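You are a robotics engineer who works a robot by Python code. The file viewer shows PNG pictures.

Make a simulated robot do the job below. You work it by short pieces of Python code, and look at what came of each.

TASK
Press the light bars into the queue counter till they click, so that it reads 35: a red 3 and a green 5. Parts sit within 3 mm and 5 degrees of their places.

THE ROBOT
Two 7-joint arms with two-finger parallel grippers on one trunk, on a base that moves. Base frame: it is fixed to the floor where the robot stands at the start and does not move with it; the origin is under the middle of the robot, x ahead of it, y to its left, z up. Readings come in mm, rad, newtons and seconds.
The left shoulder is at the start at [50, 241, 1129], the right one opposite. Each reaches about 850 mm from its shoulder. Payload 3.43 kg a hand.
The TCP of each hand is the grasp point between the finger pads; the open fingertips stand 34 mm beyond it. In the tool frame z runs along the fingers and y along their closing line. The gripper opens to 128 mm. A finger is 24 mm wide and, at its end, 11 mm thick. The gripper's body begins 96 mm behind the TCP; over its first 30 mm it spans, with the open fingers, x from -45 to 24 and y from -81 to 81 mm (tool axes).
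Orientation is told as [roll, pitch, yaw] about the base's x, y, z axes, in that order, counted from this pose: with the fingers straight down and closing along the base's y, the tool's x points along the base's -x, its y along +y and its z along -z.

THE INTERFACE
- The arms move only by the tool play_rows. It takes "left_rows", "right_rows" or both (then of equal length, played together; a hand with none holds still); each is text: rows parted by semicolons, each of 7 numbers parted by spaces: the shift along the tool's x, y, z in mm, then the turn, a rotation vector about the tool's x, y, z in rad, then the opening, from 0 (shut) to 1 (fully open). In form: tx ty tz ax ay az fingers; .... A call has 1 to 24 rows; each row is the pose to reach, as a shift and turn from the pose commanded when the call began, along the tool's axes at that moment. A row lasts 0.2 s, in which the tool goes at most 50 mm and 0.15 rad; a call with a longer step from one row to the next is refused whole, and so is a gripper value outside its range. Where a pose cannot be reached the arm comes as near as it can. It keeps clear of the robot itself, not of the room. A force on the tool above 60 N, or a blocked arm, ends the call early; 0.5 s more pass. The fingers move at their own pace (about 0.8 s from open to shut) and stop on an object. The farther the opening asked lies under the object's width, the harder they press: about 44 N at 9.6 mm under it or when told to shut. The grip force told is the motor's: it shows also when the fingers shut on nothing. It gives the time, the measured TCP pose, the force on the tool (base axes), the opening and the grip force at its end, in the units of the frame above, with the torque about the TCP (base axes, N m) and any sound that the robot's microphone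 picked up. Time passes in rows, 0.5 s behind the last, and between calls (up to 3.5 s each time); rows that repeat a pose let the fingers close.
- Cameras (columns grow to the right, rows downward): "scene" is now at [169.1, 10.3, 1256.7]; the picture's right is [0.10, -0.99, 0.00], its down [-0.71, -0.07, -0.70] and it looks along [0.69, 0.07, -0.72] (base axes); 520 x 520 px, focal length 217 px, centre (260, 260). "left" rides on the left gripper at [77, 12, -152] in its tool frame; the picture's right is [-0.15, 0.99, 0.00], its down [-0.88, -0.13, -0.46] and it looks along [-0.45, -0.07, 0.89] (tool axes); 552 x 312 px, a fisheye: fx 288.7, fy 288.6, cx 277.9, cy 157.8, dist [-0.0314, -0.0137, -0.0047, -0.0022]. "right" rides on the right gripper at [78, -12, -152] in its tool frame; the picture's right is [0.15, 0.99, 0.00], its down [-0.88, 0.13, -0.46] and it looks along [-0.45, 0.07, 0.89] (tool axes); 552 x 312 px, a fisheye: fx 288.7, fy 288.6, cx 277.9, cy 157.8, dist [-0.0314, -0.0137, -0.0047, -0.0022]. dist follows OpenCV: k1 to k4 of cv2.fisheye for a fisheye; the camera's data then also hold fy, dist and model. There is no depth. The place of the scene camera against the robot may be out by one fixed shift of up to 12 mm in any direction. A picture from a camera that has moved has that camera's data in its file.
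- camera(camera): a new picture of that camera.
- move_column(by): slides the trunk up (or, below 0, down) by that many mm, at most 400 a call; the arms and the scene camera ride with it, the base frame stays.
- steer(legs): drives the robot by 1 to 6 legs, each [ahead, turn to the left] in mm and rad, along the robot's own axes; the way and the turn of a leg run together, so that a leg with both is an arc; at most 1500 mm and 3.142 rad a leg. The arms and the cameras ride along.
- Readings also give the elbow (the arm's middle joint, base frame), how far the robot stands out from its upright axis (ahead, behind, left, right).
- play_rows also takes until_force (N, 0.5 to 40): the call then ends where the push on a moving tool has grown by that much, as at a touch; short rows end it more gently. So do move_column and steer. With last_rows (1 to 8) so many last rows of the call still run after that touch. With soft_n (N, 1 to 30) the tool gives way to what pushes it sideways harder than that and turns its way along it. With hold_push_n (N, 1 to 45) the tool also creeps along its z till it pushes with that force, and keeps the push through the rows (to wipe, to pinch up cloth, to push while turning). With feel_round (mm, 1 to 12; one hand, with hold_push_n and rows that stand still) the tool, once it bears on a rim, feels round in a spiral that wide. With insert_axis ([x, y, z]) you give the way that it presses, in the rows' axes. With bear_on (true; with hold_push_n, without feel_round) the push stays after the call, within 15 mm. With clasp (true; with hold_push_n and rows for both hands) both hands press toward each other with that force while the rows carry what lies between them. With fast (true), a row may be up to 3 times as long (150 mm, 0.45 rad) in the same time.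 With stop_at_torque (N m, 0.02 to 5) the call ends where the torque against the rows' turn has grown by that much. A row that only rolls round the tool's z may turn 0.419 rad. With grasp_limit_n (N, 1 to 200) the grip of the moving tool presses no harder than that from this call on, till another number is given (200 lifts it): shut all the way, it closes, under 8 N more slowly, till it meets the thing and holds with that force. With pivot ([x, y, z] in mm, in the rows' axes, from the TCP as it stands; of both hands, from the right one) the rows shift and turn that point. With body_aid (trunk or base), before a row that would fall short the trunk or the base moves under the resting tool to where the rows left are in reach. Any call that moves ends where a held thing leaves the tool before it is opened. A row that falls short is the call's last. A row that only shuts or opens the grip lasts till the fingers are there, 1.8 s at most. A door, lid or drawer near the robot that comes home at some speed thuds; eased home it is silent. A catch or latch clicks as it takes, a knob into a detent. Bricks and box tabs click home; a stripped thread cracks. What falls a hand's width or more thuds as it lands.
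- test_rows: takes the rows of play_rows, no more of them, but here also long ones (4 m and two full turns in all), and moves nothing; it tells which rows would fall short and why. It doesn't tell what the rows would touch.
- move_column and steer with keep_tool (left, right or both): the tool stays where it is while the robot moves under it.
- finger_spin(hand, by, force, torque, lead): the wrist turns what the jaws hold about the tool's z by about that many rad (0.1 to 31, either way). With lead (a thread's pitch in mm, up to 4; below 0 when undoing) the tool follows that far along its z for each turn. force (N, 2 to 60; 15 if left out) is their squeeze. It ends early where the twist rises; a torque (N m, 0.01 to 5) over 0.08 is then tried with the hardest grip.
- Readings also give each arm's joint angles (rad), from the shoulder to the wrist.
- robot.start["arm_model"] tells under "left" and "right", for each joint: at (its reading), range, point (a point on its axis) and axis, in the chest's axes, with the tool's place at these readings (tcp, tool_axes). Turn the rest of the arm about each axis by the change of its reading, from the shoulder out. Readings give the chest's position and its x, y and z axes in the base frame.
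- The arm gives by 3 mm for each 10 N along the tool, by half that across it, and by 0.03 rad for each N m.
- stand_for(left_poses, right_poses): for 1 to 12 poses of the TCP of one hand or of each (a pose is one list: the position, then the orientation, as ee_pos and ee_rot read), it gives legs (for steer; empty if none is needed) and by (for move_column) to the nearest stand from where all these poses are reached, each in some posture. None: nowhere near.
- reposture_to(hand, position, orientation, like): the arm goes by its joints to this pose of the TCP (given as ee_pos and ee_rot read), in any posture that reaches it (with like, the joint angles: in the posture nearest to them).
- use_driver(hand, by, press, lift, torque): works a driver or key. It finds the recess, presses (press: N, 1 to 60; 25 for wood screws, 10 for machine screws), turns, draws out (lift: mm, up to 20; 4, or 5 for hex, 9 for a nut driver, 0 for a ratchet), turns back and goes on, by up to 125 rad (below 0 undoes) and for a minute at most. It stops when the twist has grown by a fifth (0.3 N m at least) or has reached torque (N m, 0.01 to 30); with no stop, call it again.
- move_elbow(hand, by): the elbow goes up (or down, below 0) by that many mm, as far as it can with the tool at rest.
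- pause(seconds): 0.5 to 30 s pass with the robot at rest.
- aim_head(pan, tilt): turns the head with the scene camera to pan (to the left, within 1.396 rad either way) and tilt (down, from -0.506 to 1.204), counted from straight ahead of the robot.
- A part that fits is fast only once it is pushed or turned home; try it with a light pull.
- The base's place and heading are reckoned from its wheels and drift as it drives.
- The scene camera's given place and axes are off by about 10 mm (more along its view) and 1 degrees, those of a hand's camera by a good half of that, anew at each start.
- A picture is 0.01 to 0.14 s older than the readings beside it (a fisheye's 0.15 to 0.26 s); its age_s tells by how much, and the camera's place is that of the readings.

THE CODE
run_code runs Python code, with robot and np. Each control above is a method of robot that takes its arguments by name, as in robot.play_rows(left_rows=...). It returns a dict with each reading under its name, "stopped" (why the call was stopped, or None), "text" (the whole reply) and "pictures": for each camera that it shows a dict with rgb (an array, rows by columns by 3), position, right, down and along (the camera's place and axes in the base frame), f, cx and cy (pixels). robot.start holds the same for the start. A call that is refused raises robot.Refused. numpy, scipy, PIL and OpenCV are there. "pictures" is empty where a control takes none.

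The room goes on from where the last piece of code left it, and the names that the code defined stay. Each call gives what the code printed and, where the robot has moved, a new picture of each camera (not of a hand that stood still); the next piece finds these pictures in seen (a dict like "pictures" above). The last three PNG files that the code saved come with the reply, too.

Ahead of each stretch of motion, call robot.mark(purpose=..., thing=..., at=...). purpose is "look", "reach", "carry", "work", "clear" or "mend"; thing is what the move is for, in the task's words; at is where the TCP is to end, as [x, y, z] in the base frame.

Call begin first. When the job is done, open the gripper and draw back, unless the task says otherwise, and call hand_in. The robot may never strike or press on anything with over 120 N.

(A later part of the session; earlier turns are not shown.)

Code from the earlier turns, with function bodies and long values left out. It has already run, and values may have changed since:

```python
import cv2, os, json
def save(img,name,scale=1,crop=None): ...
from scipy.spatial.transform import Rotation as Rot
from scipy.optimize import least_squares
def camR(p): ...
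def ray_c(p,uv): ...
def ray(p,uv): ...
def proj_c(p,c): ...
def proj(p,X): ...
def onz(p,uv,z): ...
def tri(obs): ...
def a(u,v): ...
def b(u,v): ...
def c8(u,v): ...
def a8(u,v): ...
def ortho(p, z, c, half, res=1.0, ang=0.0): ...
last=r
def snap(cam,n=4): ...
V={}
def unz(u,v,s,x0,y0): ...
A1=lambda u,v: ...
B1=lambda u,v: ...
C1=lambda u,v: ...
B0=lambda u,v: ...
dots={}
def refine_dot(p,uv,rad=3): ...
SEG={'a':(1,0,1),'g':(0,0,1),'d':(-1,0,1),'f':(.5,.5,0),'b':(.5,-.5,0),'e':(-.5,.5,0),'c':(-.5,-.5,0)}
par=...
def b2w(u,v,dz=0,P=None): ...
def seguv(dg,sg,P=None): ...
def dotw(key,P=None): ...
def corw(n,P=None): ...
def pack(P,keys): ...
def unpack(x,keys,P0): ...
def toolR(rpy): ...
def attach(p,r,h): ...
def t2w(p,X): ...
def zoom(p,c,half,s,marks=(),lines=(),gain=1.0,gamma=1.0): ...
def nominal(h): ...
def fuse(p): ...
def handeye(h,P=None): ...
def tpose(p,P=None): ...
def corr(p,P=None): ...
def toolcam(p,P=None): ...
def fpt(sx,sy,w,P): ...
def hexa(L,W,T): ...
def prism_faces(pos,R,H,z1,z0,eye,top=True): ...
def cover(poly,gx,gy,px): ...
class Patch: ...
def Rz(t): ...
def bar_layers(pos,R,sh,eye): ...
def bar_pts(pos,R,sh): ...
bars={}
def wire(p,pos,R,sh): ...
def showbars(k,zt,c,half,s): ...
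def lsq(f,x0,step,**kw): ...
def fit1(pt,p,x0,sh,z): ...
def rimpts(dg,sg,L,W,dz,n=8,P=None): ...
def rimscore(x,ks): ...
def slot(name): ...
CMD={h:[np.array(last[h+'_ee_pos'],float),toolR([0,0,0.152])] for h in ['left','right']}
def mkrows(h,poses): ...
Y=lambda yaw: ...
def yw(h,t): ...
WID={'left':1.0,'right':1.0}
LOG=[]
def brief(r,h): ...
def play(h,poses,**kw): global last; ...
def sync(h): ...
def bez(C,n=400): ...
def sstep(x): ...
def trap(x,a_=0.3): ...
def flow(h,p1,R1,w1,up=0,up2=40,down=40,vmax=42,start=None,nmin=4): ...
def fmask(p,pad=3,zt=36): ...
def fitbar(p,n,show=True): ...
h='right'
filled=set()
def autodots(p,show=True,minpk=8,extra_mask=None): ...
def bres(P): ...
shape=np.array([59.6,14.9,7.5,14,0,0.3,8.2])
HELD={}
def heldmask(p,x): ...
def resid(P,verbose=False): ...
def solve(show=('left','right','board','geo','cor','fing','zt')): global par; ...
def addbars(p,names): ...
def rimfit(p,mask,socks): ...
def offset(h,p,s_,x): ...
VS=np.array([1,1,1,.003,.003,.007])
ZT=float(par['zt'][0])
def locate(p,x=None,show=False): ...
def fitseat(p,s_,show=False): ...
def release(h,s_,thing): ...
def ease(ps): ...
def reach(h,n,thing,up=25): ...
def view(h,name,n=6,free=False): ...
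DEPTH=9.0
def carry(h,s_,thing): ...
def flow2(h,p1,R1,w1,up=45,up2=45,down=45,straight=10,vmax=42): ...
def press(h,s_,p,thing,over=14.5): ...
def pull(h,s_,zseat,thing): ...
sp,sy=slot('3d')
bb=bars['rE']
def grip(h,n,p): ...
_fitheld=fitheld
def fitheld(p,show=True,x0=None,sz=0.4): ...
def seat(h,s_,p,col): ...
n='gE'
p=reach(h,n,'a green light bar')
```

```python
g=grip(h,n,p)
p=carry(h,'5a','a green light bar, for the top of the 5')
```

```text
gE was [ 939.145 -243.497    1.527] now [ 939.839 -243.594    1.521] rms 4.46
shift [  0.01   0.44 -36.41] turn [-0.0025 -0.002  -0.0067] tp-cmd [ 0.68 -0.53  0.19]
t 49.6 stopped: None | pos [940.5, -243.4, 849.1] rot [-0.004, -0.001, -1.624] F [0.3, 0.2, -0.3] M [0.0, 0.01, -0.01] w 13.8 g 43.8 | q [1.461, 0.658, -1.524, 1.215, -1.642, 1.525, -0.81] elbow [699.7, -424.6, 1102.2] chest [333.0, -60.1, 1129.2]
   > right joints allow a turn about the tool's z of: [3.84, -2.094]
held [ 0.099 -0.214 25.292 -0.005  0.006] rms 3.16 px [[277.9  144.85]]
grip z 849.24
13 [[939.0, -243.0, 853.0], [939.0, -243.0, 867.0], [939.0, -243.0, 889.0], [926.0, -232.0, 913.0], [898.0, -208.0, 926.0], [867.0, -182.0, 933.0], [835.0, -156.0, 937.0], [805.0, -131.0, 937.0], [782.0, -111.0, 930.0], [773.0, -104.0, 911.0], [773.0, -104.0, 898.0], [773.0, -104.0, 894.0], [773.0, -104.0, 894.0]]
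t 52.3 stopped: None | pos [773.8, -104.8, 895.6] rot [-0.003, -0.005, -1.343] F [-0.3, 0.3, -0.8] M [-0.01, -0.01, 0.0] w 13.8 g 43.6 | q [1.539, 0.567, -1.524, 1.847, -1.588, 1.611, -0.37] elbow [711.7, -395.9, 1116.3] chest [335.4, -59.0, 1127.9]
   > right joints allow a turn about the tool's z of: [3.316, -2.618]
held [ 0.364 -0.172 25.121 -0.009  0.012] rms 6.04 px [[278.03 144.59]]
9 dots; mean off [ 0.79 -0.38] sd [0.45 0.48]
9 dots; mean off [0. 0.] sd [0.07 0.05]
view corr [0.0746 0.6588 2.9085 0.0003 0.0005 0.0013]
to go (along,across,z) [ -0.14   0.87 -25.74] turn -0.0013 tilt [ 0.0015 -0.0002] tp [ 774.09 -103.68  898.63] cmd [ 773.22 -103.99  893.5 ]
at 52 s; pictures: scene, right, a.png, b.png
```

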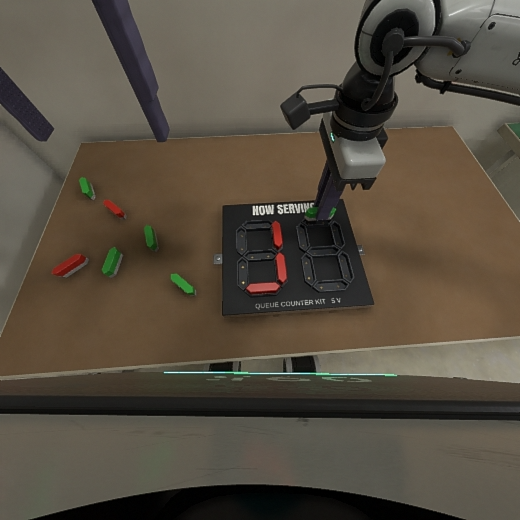

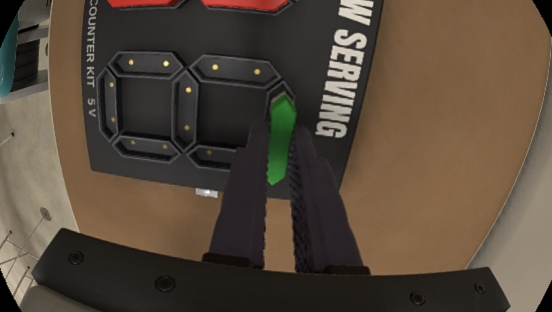

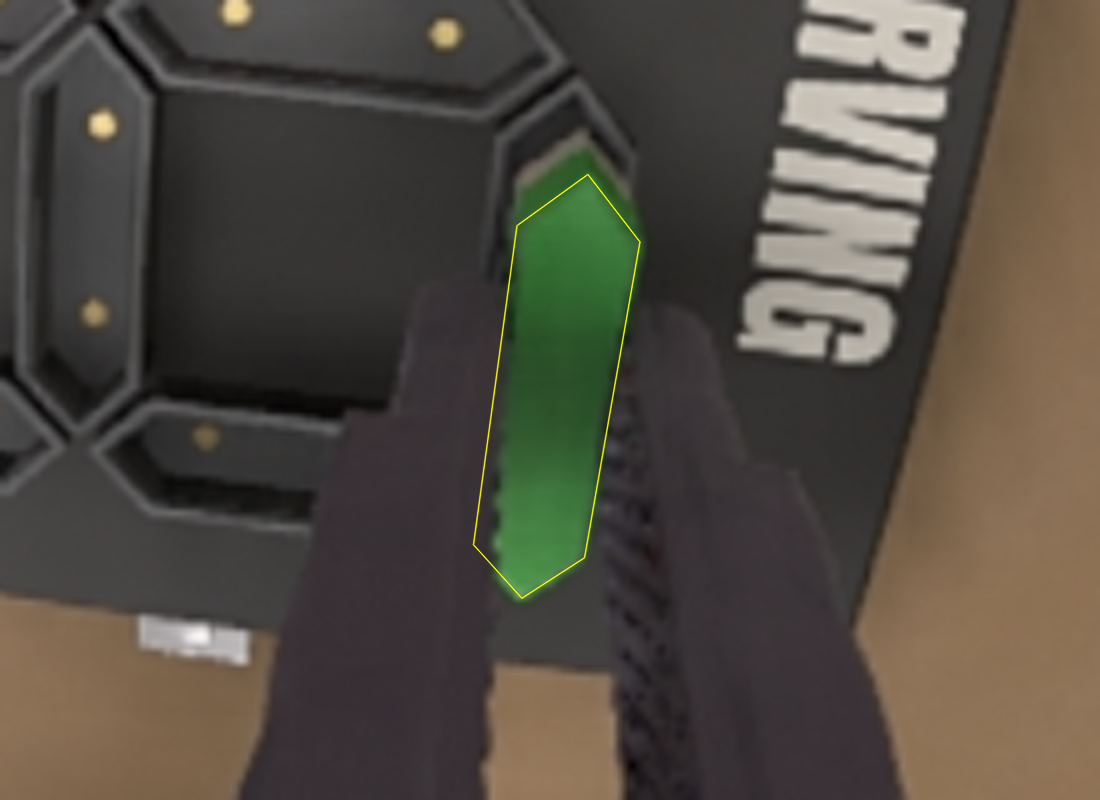

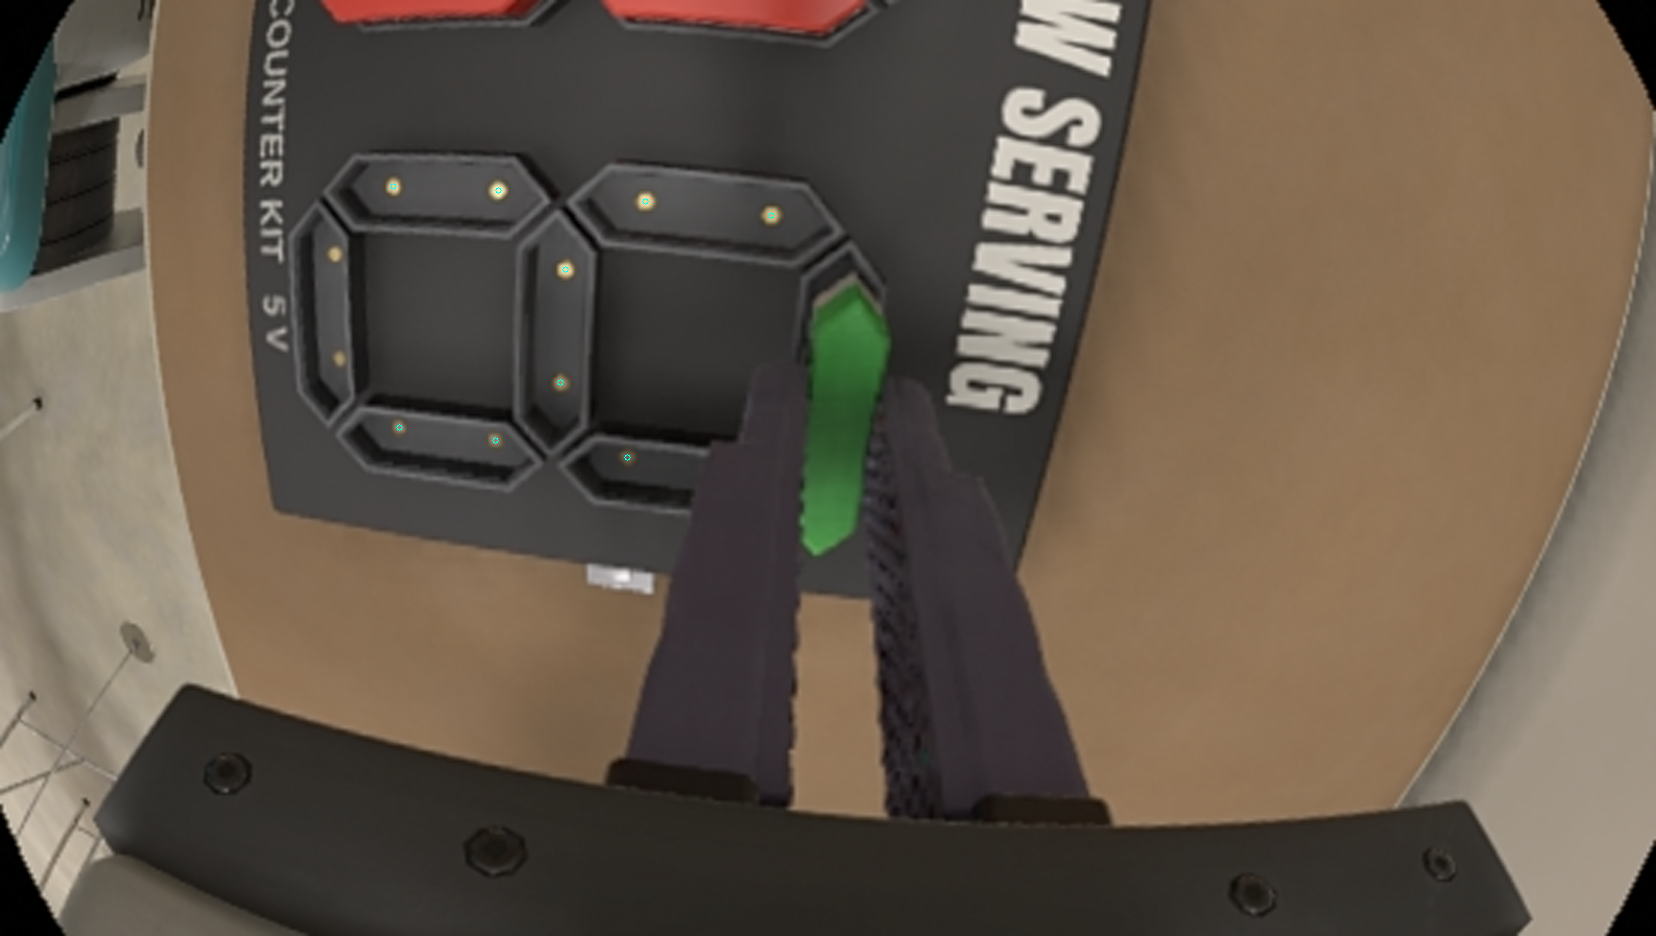

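```python
par['v_'+p['name']][0]-=0.25
seat(h,'5a',p,'green')
PARK=np.array([720.,-430,970])
robot.mark(purpose="clear",thing="the queue counter, to leave room for the left hand",at=PARK.tolist())
ps=flow(h,PARK,Y(-0.7),1.0,up=35,up2=50,down=0); print(len(ps),robot.test_rows(right_rows=mkrows(h,ps))['text'])
r=play(h,ps)
```

```text
to go (along,across,z) [ -0.2    0.63 -25.74] turn -0.0013 tilt [ 0.0015 -0.0002] tp [ 773.84 -103.68  898.63] cmd [ 773.22 -103.99  893.5 ]
t 54.5 stopped: None | pos [772.2, -103.8, 872.2] rot [0.01, -0.003, -1.343] F [-2.8, -1.1, 24.7] M [-0.07, -0.01, 0.03] w 13.8 g 44.7 | q [1.501, 0.569, -1.545, 1.85, -1.637, 1.576, -0.368] elbow [710.2, -396.3, 1111.3] chest [332.2, -59.7, 1127.4]
   > right joints allow a turn about the tool's z of: [3.316, -2.618]
   > heard: snap
held [-0.011 -0.143 25.169  0.005 -0.002] rms 5.97 px [[277.98 145.1 ]]
6 dots; mean off [ 0.58 -1.1 ] sd [0.38 0.25]
6 dots; mean off [0. 0.] sd [0.05 0.09]
view corr [ 0.2836 -0.3246  1.9528 -0.0002  0.0009 -0.0011]
bar top z 849.87
t 55.6 stopped: None | pos [773.4, -103.1, 875.7] rot [0.0, 0.0, -1.343] F [0.9, 1.0, -6.3] M [0.03, -0.06, 0.02] w 13.8 g 43.8 | q [1.522, 0.571, -1.56, 1.852, -1.614, 1.567, -0.368] elbow [710.0, -399.7, 1116.8] chest [335.4, -58.3, 1128.3]
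   > right joints allow a turn about the tool's z of: [3.316, -2.618]
6 dots; mean off [ 0.56 -0.52] sd [0.15 0.08]
6 dots; mean off [0. 0.] sd [0.05 0.05]
view corr [-0.3595 -0.6093 -0.1632 -0.0001 -0.0003 -0.0007]
rose 0.46 Fz -6.3
t 56.7 stopped: None | pos [773.5, -103.0, 876.2] rot [0.002, 0.0, -1.343] F [-0.4, 0.4, 0.2] M [-0.02, -0.02, 0.03] w 35.8 g 0.1 | q [1.522, 0.571, -1.559, 1.85, -1.616, 1.567, -0.37] elbow [714.4, -395.8, 1112.5] chest [334.9, -58.3, 1128.6]
   > right joints allow a turn about the tool's z of: [3.316, -2.618]
6 dots; mean off [ 1.06 -1.11] sd [0.08 0.09]
6 dots; mean off [-0. -0.] sd [0.08 0.06]
view corr [-0.3574 -0.8186  0.6834 -0.0006  0.0005 -0.0006]
seat 5a off [ 0.23 -0.08] top z 851.72 deg -0.7 | z alone 851.51
15 every row is in reach
t 60.2 stopped: None | pos [720.6, -430.7, 970.0] rot [0.004, -0.003, -0.701] F [-0.5, 0.3, -0.5] M [0.01, 0.01, 0.03] w 125.6 g 0.0 | q [1.581, 1.593, -1.304, 2.094, -1.431, 1.806, -1.772] elbow [480.9, -594.0, 1134.7] chest [335.0, -58.3, 1128.6]
   > right joints allow a turn about the tool's z of: [4.712, -1.222]
at 60 s; pictures: scene, right, a.png, b.png
```

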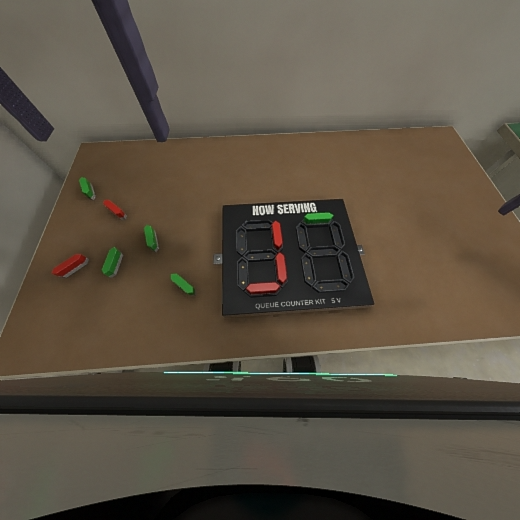

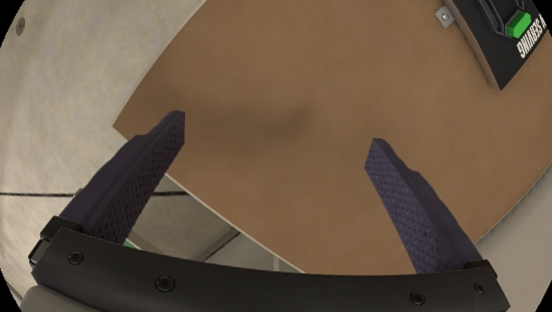

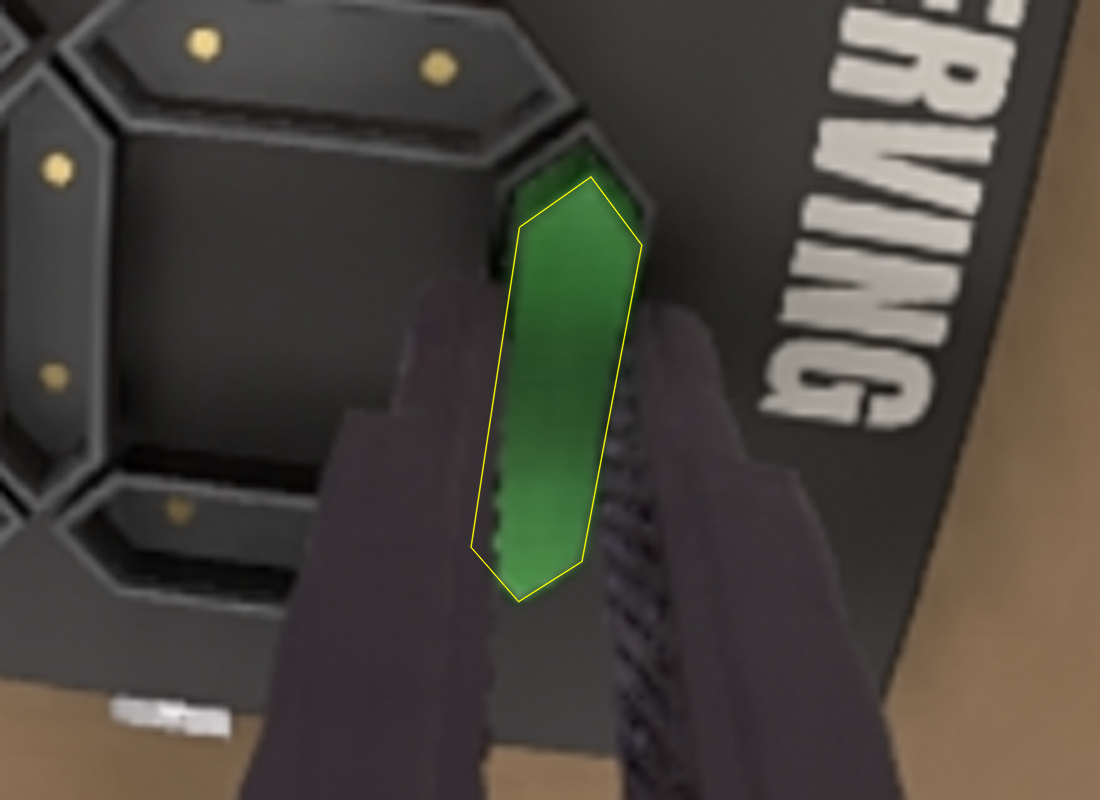

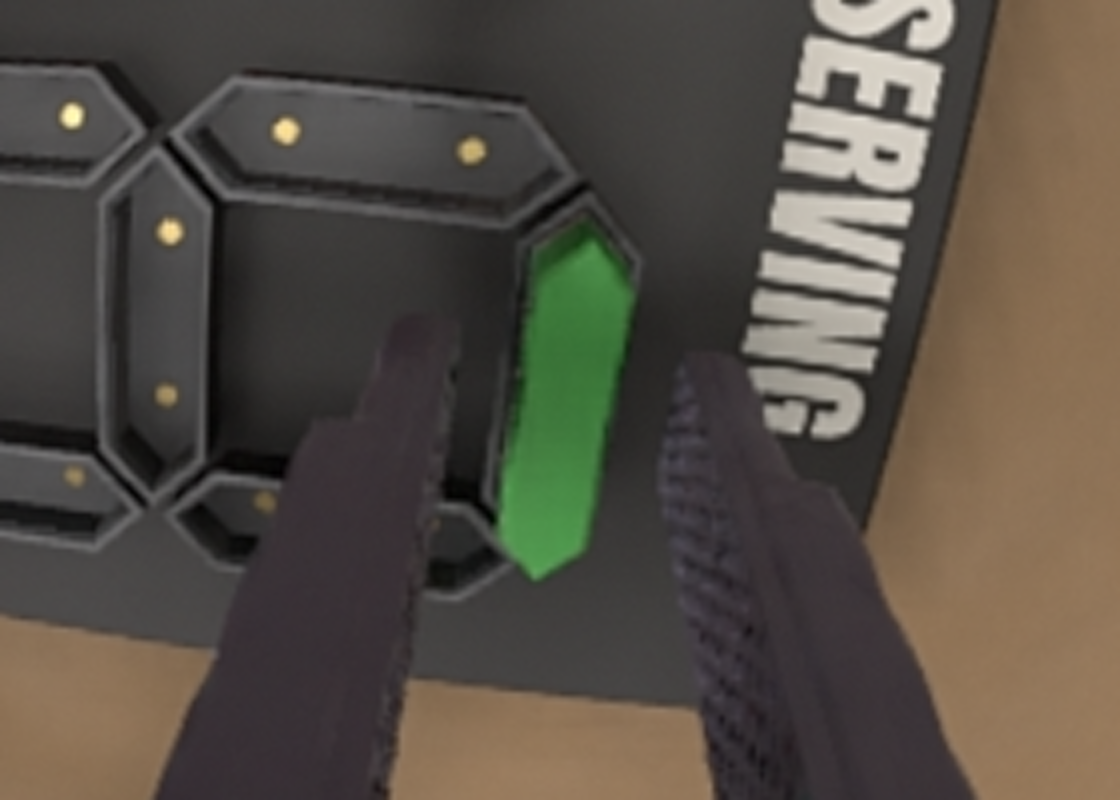

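```python
print('wall foot',onz(corr(V['scene0b']),[[151,255],[150,368]],0).round(), onz(corr(V['scene0']),[[155,322],[116,519]],0).round())
def autodots(p,show=True,minpk=6,extra_mask=None):
    cp=corr(p); M=fmask(p,4); D={}; ms=[]
    if extra_mask is not None: M=M*extra_mask
    for s_ in filled:
        sp,sy=slot(s_); X=bar_pts(sp+[0,0,25],Rz(sy),shape+[9,7,3,0,0,0,0]); cv2.fillConvexPoly(M,cv2.convexHull(np.round(proj(cp,X)).astype(np.int32)),0)
    for dg in '35':
        for sg in SEG:
            if dg+sg in filled: continue
            for e_ in (1,-1):
                key=(dg,sg,e_); X=dotw(key); uv=proj(cp,X)[0]
                if not(8<uv[0]<544 and 8<uv[1]<215) or np.hypot(uv[0]-278,uv[1]-158)>265 or not M[int(uv[1]),int(uv[0])]: continue
                d_=cp['position']-X; o=(Rz(slot(dg+sg)[1]).T@d_)/d_[2]*10.1
                if abs(o[1])>6.2 or o[0]*e_+abs(o[1])>12.5: continue
                rad=max(2,2.6*288/np.linalg.norm(d_))
                n_,pk=refine_dot(p,uv,rad+1.5); n_,pk=refine_dot(p,n_,rad)
                if pk>minpk and np.linalg.norm(n_-uv)<5: D[key]=n_; ms.append(n_)
    dots[p['name']]=D; par['v_'+p['name']]=par.get('v_'+p['name'],np.zeros(6))
    if D: 
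        dd=np.array([D[k]-proj(cp,dotw(k))[0] for k in D]); print(len(D),'dots; mean off',dd.mean(0).round(2),'sd',dd.std(0).round(2))
    if show: save(zoom(p,(276,156),(276,156),3,marks=ms,gamma=.8)[0],'b.png')
def locate(p,x=None,show=False):
    m=None if x is None else heldmask(p,x); k='v_'+p['name']
    for it in range(2):
        autodots(p,show and it==1,extra_mask=m); D=dots[p['name']]
        if not D: print('no dots'); return
        X=[dotw(key) for key in D]; U=np.array(list(D.values()))
        f=lambda e:np.r_[(proj(corr(p,{**par,k:e}),X)-U).ravel()/.2,e/VS]
        s=least_squares(f,par[k],loss='soft_l1',x_scale=VS); par[k]=s.x
    print('view corr',par[k].round(4))
h='left'
LP=np.array([l['left_ee_pos'] for l in LOG]); LR=np.array([l['left_ee_rot'] for l in LOG]); print(LP.mean(0),LP.std(0),LP[-1],LR.mean(0),CMD[h][0])
CMD[h]=[LP.mean(0),toolR(LR.mean(0))]
n='gB'; p=reach(h,n,'a green light bar',up=0)
```

```text
wall foot [[763. 693.   0.]
 [129. 558.   0.]] [[766. 736.   0.]
 [-10. 529.   0.]]
[ 695.68461538  192.21923077 1080.87692308] [0.80750914 0.66333611 0.51761858] [ 696.2  193.3 1080.5] [ 0.         -0.00115385  0.153     ] [ 695.40162462  191.7283452  1080.83940601]
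11
t 62.4 stopped: None | pos [618.2, 298.7, 884.9] rot [-0.003, 0.004, 0.122] F [-0.2, 0.2, -0.4] M [0.04, 0.02, -0.03] w 36.0 g 0.0 | q [1.553, 1.346, -1.583, 2.269, -1.587, 1.552, -2.248] elbow [390.4, 493.4, 1127.6] chest [334.9, -58.3, 1128.8]
   > left joints allow a turn about the tool's z of: [0.698, -5.236]
gB was [619.414 298.19    0.118] now [618.022 298.86    0.104] rms 5.38
at 62 s; pictures: scene, left, a.png
```

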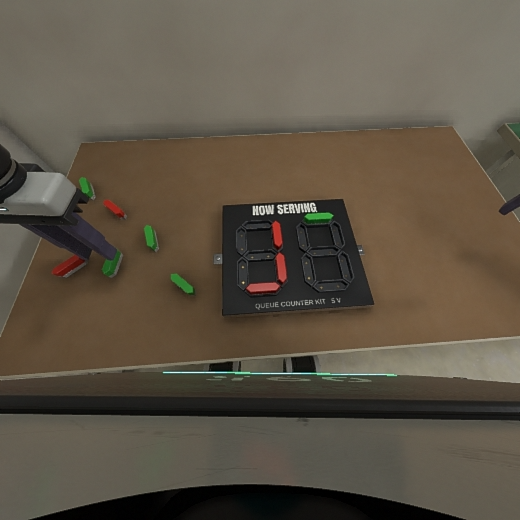

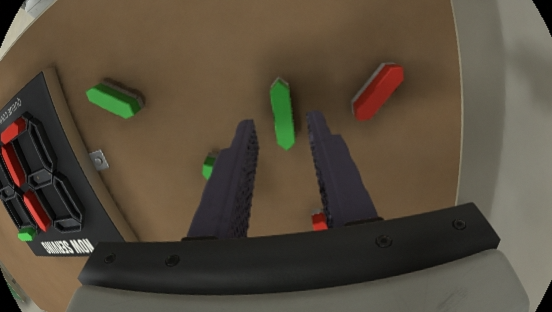

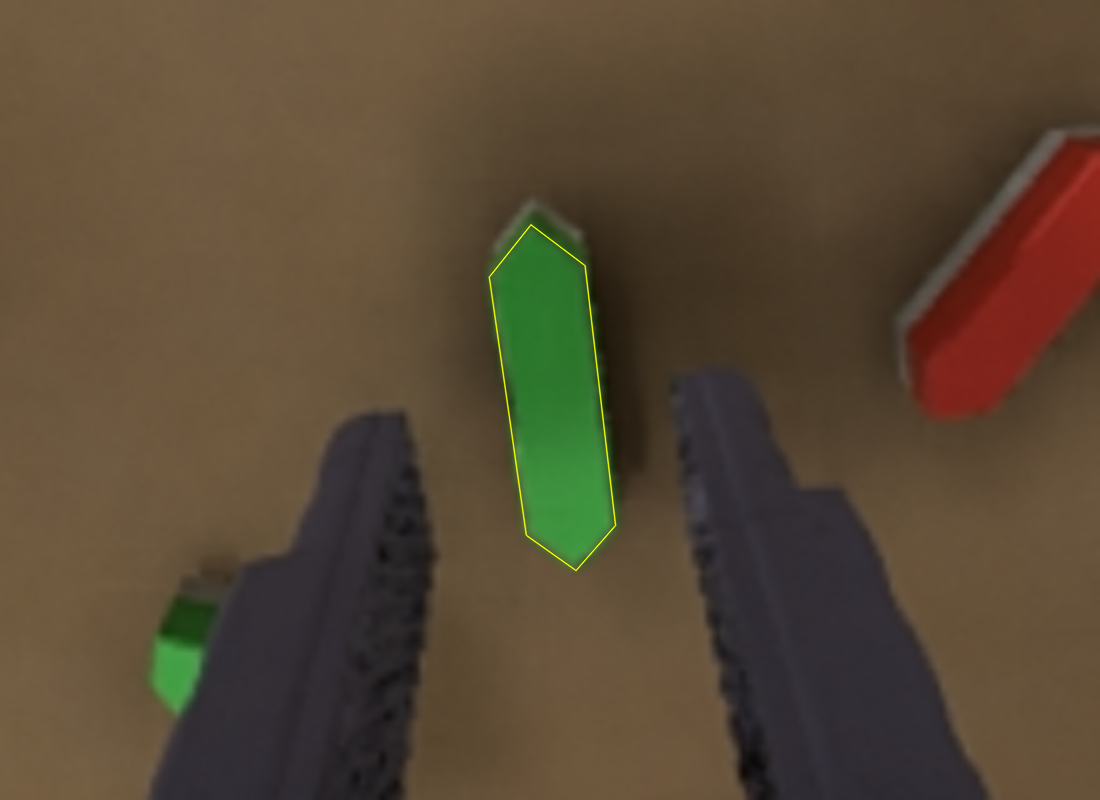

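```python
print(last['stands out'])
g=grip(h,n,p)
p=carry(h,'5c','a green light bar, for the lower right of the 5')
```

```text
[395.0, 280.0, 601.0, 612.0]
gB was [619.414 298.19    0.118] now [618.022 298.86    0.104] rms 5.38
shift [ -0.27   0.78 -35.41] turn [ 0.0032 -0.0039 -0.018 ] tp-cmd [-1.12 -0.11 -0.8 ]
t 64.3 stopped: None | pos [618.2, 299.0, 846.9] rot [-0.003, 0.001, 0.098] F [-0.2, 0.7, 0.2] M [-0.01, 0.02, -0.01] w 13.4 g 43.7 | q [1.47, 1.34, -1.628, 2.26, -1.688, 1.464, -2.267] elbow [388.8, 494.0, 1116.9] chest [334.9, -58.3, 1128.8]
   > left joints allow a turn about the tool's z of: [0.698, -5.236]
held [-0.324  0.101 24.147 -0.001  0.007] rms 3.95 px [[281.78 136.15]]
grip z 847.61
22 [[619.0, 299.0, 852.0], [619.0, 299.0, 860.0], [619.0, 299.0, 873.0], [619.0, 299.0, 891.0], [621.0, 284.0, 907.0], [624.0, 257.0, 915.0], [628.0, 223.0, 921.0], [633.0, 184.0, 926.0], [638.0, 143.0, 930.0], [643.0, 101.0, 933.0], [649.0, 60.0, 935.0], [654.0, 18.0, 937.0], [659.0, -23.0, 938.0], [664.0, -62.0, 937.0], [668.0, -96.0, 936.0], [671.0, -125.0, 933.0], [674.0, -148.0, 928.0], [676.0, -162.0, 917.0], [676.0, -164.0, 904.0], [676.0, -164.0, 896.0], [676.0, -164.0, 894.0], [676.0, -164.0, 894.0]]
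t 68.8 stopped: None | pos [677.2, -163.6, 895.1] rot [-0.003, 0.005, 0.229] F [-0.2, 0.9, -0.2] M [0.0, 0.02, 0.01] w 13.4 g 44.1 | q [1.634, -0.248, -1.621, 1.464, -1.499, 1.508, -1.358] elbow [655.3, 138.0, 1145.5] chest [334.4, -59.4, 1128.8]
   > left joints allow a turn about the tool's z of: [1.571, -4.363]
held [-0.193  0.181 23.969 -0.004  0.003] rms 7.17 px [[281.87 136.06]]
7 dots; mean off [-1.04 -0.2 ] sd [0.21 0.07]
7 dots; mean off [-0. -0.] sd [0.04 0.05]
view corr [-0.0347  0.9783  0.04   -0.0001 -0.0004 -0.001 ]
to go (along,across,z) [ -0.69  -0.17 -22.86] turn 0.0021 tilt [0.0066 0.0055] tp [ 677.02 -163.28  894.6 ] cmd [ 676.08 -163.82  893.5 ]
at 69 s; pictures: scene, left, a.png, b.png
```

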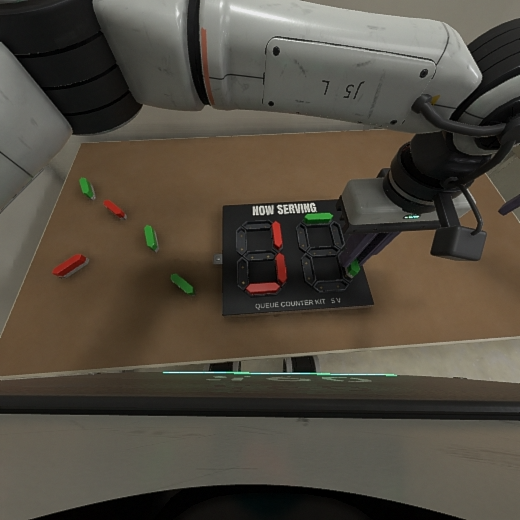

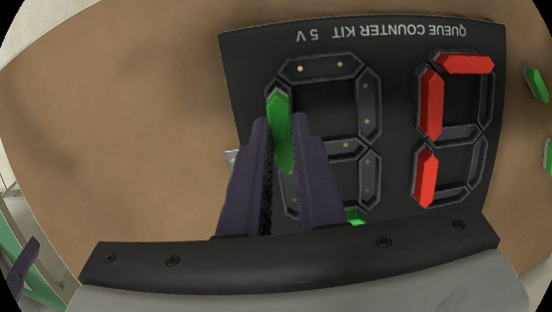

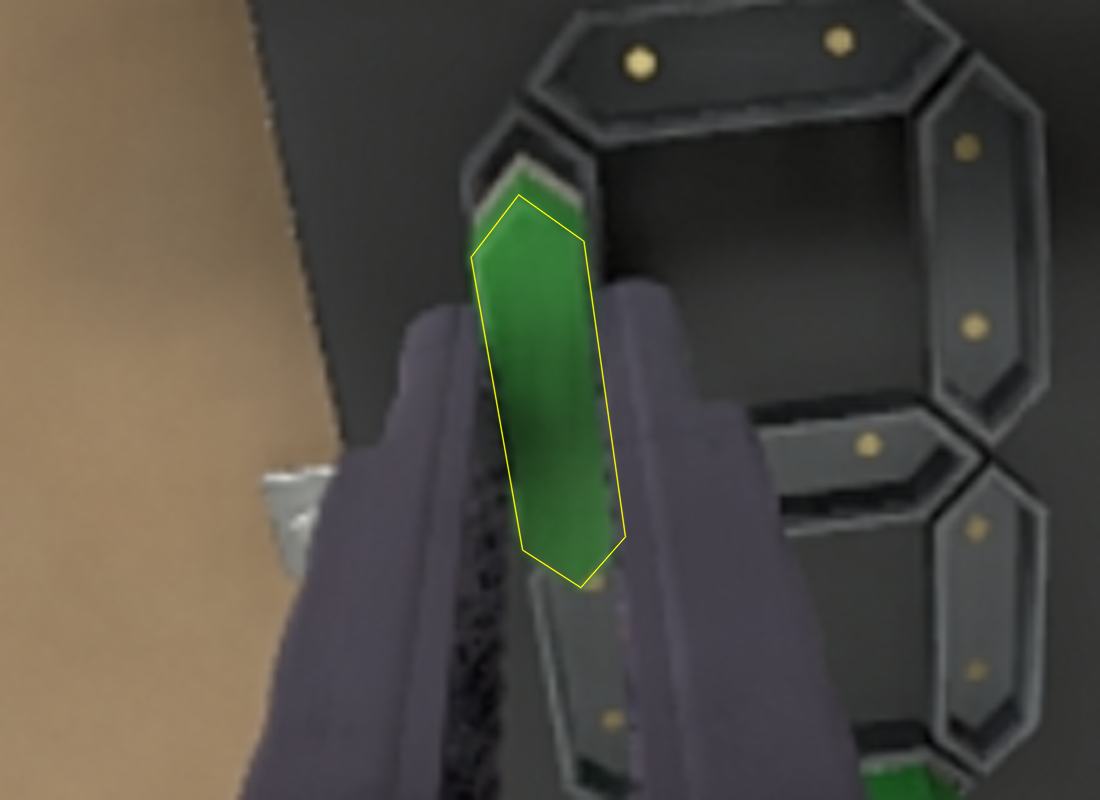

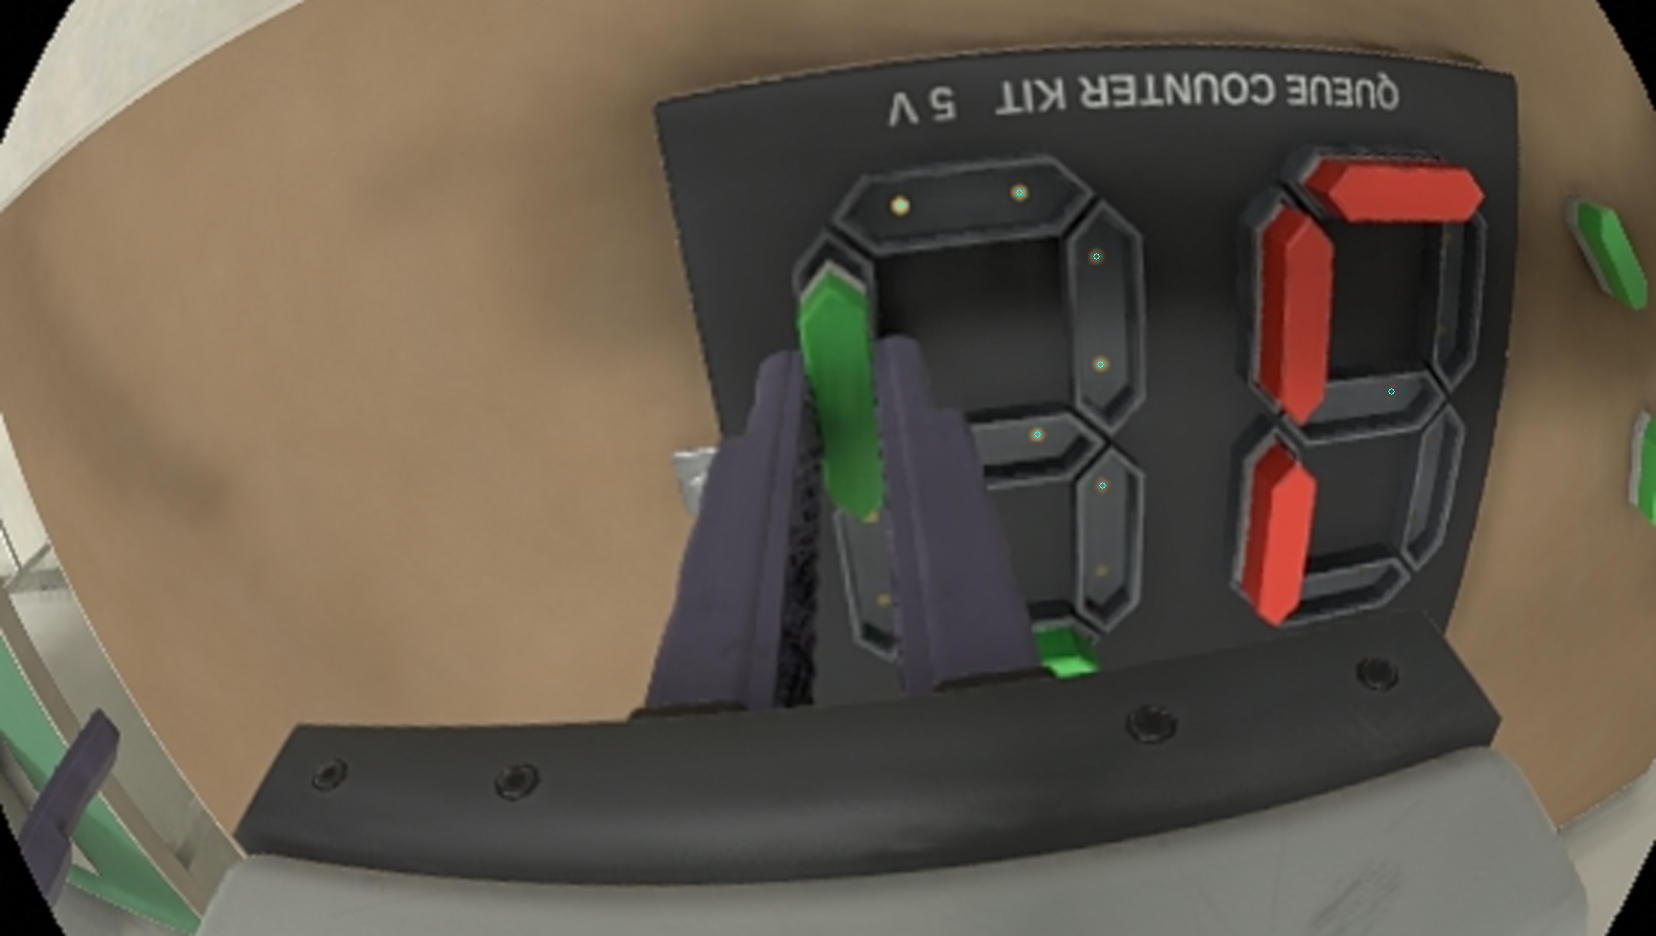

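```python
seat(h,'5c',p,'green')
n='gD'; p=reach(h,n,'a green light bar')
```

```text
to go (along,across,z) [ -0.69  -0.17 -22.86] turn 0.0021 tilt [0.0066 0.0055] tp [ 677.02 -163.28  894.6 ] cmd [ 676.08 -163.82  893.5 ]
t 71.1 stopped: None | pos [676.5, -164.4, 873.2] rot [-0.007, -0.001, 0.237] F [1.9, 2.2, 31.4] M [0.13, 0.04, 0.02] w 13.4 g 43.6 | q [1.599, -0.251, -1.66, 1.466, -1.534, 1.473, -1.34] elbow [653.2, 135.6, 1135.9] chest [333.5, -58.6, 1128.7]
   > left joints allow a turn about the tool's z of: [1.571, -4.363]
   > heard: snap
held [-0.246 -0.064 23.866  0.    -0.006] rms 6.72 px [[281.53 136.24]]
7 dots; mean off [-0.78 -0.03] sd [0.32 0.19]
6 dots; mean off [ 0.01 -0.01] sd [0.08 0.05]
view corr [ 0.1867  0.9866 -0.47   -0.0019  0.0004  0.0001]
bar top z 849.1
t 71.9 stopped: None | pos [676.6, -164.4, 873.6] rot [-0.007, 0.001, 0.237] F [2.3, -2.9, -7.3] M [-0.14, -0.11, -0.03] w 13.4 g 44.2 | q [1.604, -0.248, -1.656, 1.475, -1.531, 1.473, -1.339] elbow [655.3, 136.3, 1134.9] chest [335.6, -60.2, 1128.5]
   > left joints allow a turn about the tool's z of: [1.571, -4.363]
7 dots; mean off [-1.06  1.02] sd [0.34 0.1 ]
6 dots; mean off [0.02 0.  ] sd [0.04 0.02]
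view corr [-0.7118  1.0627 -0.8241 -0.0009  0.0003 -0.0008]
rose 0.19 Fz -7.3
t 73.1 stopped: None | pos [675.6, -163.7, 874.7] rot [-0.007, 0.001, 0.237] F [0.3, 0.0, -0.1] M [0.03, 0.01, 0.0] w 35.9 g 0.1 | q [1.602, -0.25, -1.658, 1.471, -1.531, 1.473, -1.339] elbow [655.0, 135.3, 1133.1] chest [335.1, -59.9, 1128.9]
   > left joints allow a turn about the tool's z of: [1.571, -4.363]
7 dots; mean off [-0.46  0.77] sd [0.41 0.2 ]
7 dots; mean off [ 0. -0.] sd [0.06 0.07]
view corr [-0.2327  0.7468 -1.4088 -0.001  -0.0008 -0.0001]
seat 5c off [-0.99  0.06] top z 850.89 deg 0.58 | z alone 849.06
19
t 77.2 stopped: None | pos [685.0, 241.0, 884.0] rot [0.004, 0.0, 0.532] F [0.8, 0.0, 0.1] M [0.01, -0.01, 0.02] w 35.9 g 0.0 | q [1.602, 1.021, -1.63, 2.08, -1.574, 1.536, -1.703] elbow [483.3, 466.5, 1134.0] chest [335.1, -59.9, 1128.3]
   > left joints allow a turn about the tool's z of: [1.222, -4.712]
gD was [686.702 241.675   0.533] now [684.487 240.84    0.529] rms 5.42
at 77 s; pictures: scene, left, b.png, a.png
```

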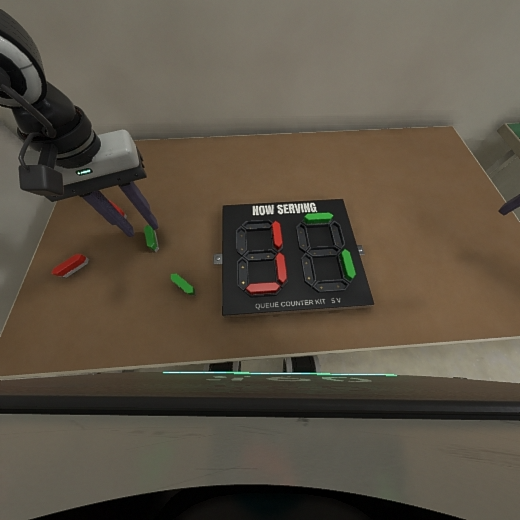

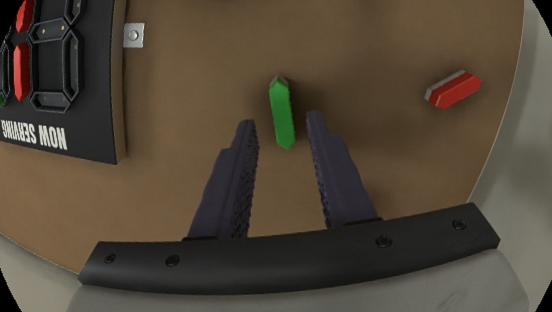

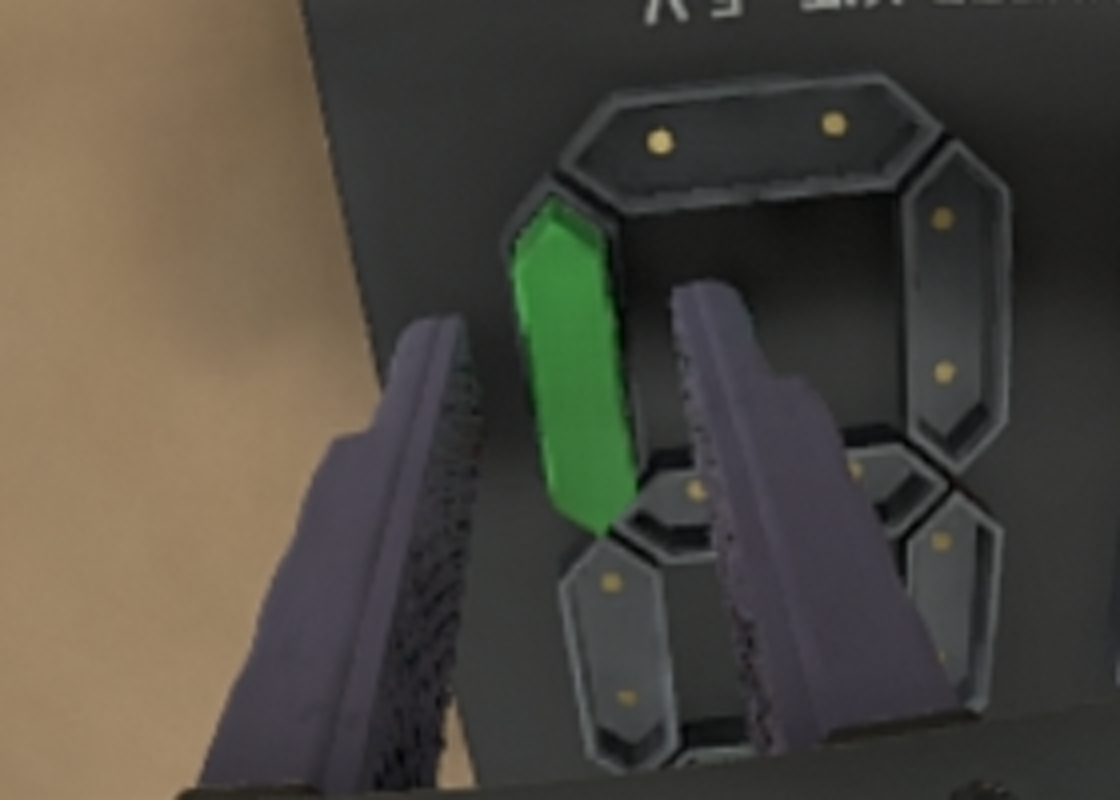

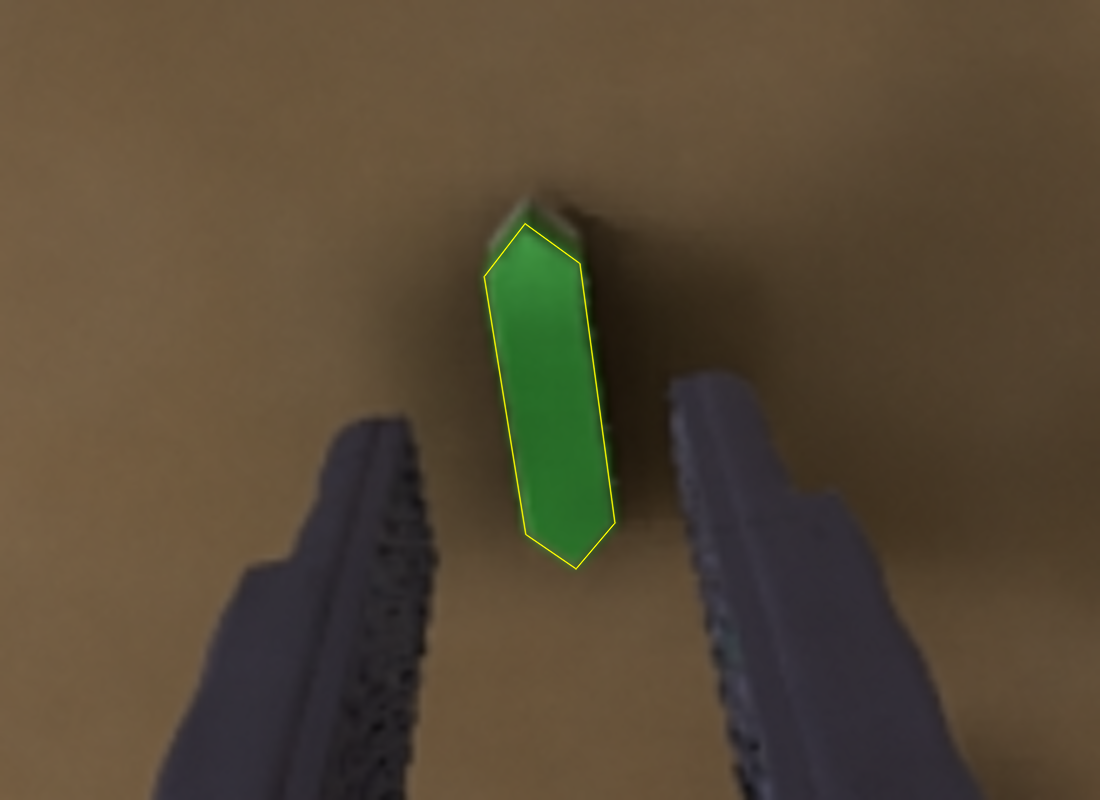

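```python
g=grip(h,n,p)
p=carry(h,'5f','a green light bar, for the upper left of the 5')
```

```text
gD was [686.702 241.675   0.533] now [684.487 240.84    0.529] rms 5.42
shift [ -1.26   0.25 -35.58] turn [-0.0029 -0.0007 -0.0027] tp-cmd [-0.96 -1.09 -0.63]
t 79.0 stopped: None | pos [684.7, 242.0, 849.9] rot [0.004, 0.001, 0.532] F [-0.3, 0.5, 0.3] M [-0.01, 0.01, -0.02] w 13.8 g 43.7 | q [1.527, 1.021, -1.667, 2.077, -1.656, 1.47, -1.702] elbow [486.5, 463.6, 1117.0] chest [335.1, -59.9, 1128.3]
   > left joints allow a turn about the tool's z of: [1.222, -4.712]
held [-1.059  0.416 25.43  -0.006  0.009] rms 4.71 px [[282.37 136.3 ]]
grip z 849.43
17 [[685.0, 242.0, 852.0], [685.0, 242.0, 862.0], [685.0, 242.0, 879.0], [686.0, 238.0, 902.0], [690.0, 211.0, 915.0], [694.0, 176.0, 924.0], [700.0, 136.0, 930.0], [705.0, 95.0, 934.0], [711.0, 55.0, 937.0], [716.0, 14.0, 938.0], [721.0, -22.0, 937.0], [725.0, -52.0, 933.0], [728.0, -73.0, 923.0], [729.0, -78.0, 907.0], [729.0, -78.0, 897.0], [729.0, -78.0, 894.0], [729.0, -78.0, 894.0]]
t 82.5 stopped: None | pos [729.2, -78.3, 894.9] rot [0.001, 0.002, 0.233] F [-0.3, -0.1, -0.9] M [-0.01, 0.01, -0.01] w 13.8 g 43.7 | q [1.634, -0.002, -1.628, 1.548, -1.503, 1.515, -1.515] elbow [656.0, 211.5, 1146.7] chest [335.3, -59.5, 1126.8]
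   > left joints allow a turn about the tool's z of: [1.396, -4.538]
held [-0.846  0.124 25.038  0.01   0.003] rms 6.88 px [[281.91 136.31]]
13 dots; mean off [-1.14 -0.27] sd [0.23 0.24]
13 dots; mean off [-0.  0.] sd [0.06 0.06]
view corr [-0.1581  0.845   0.8859  0.0004 -0.0004 -0.0012]
to go (along,across,z) [  1.05   0.27 -22.84] turn -0.0001 tilt [ 0.0047 -0.0002] tp [728.11 -78.22 895.75] cmd [728.85 -77.85 893.5 ]
at 83 s; pictures: scene, left, a.png, b.png
```

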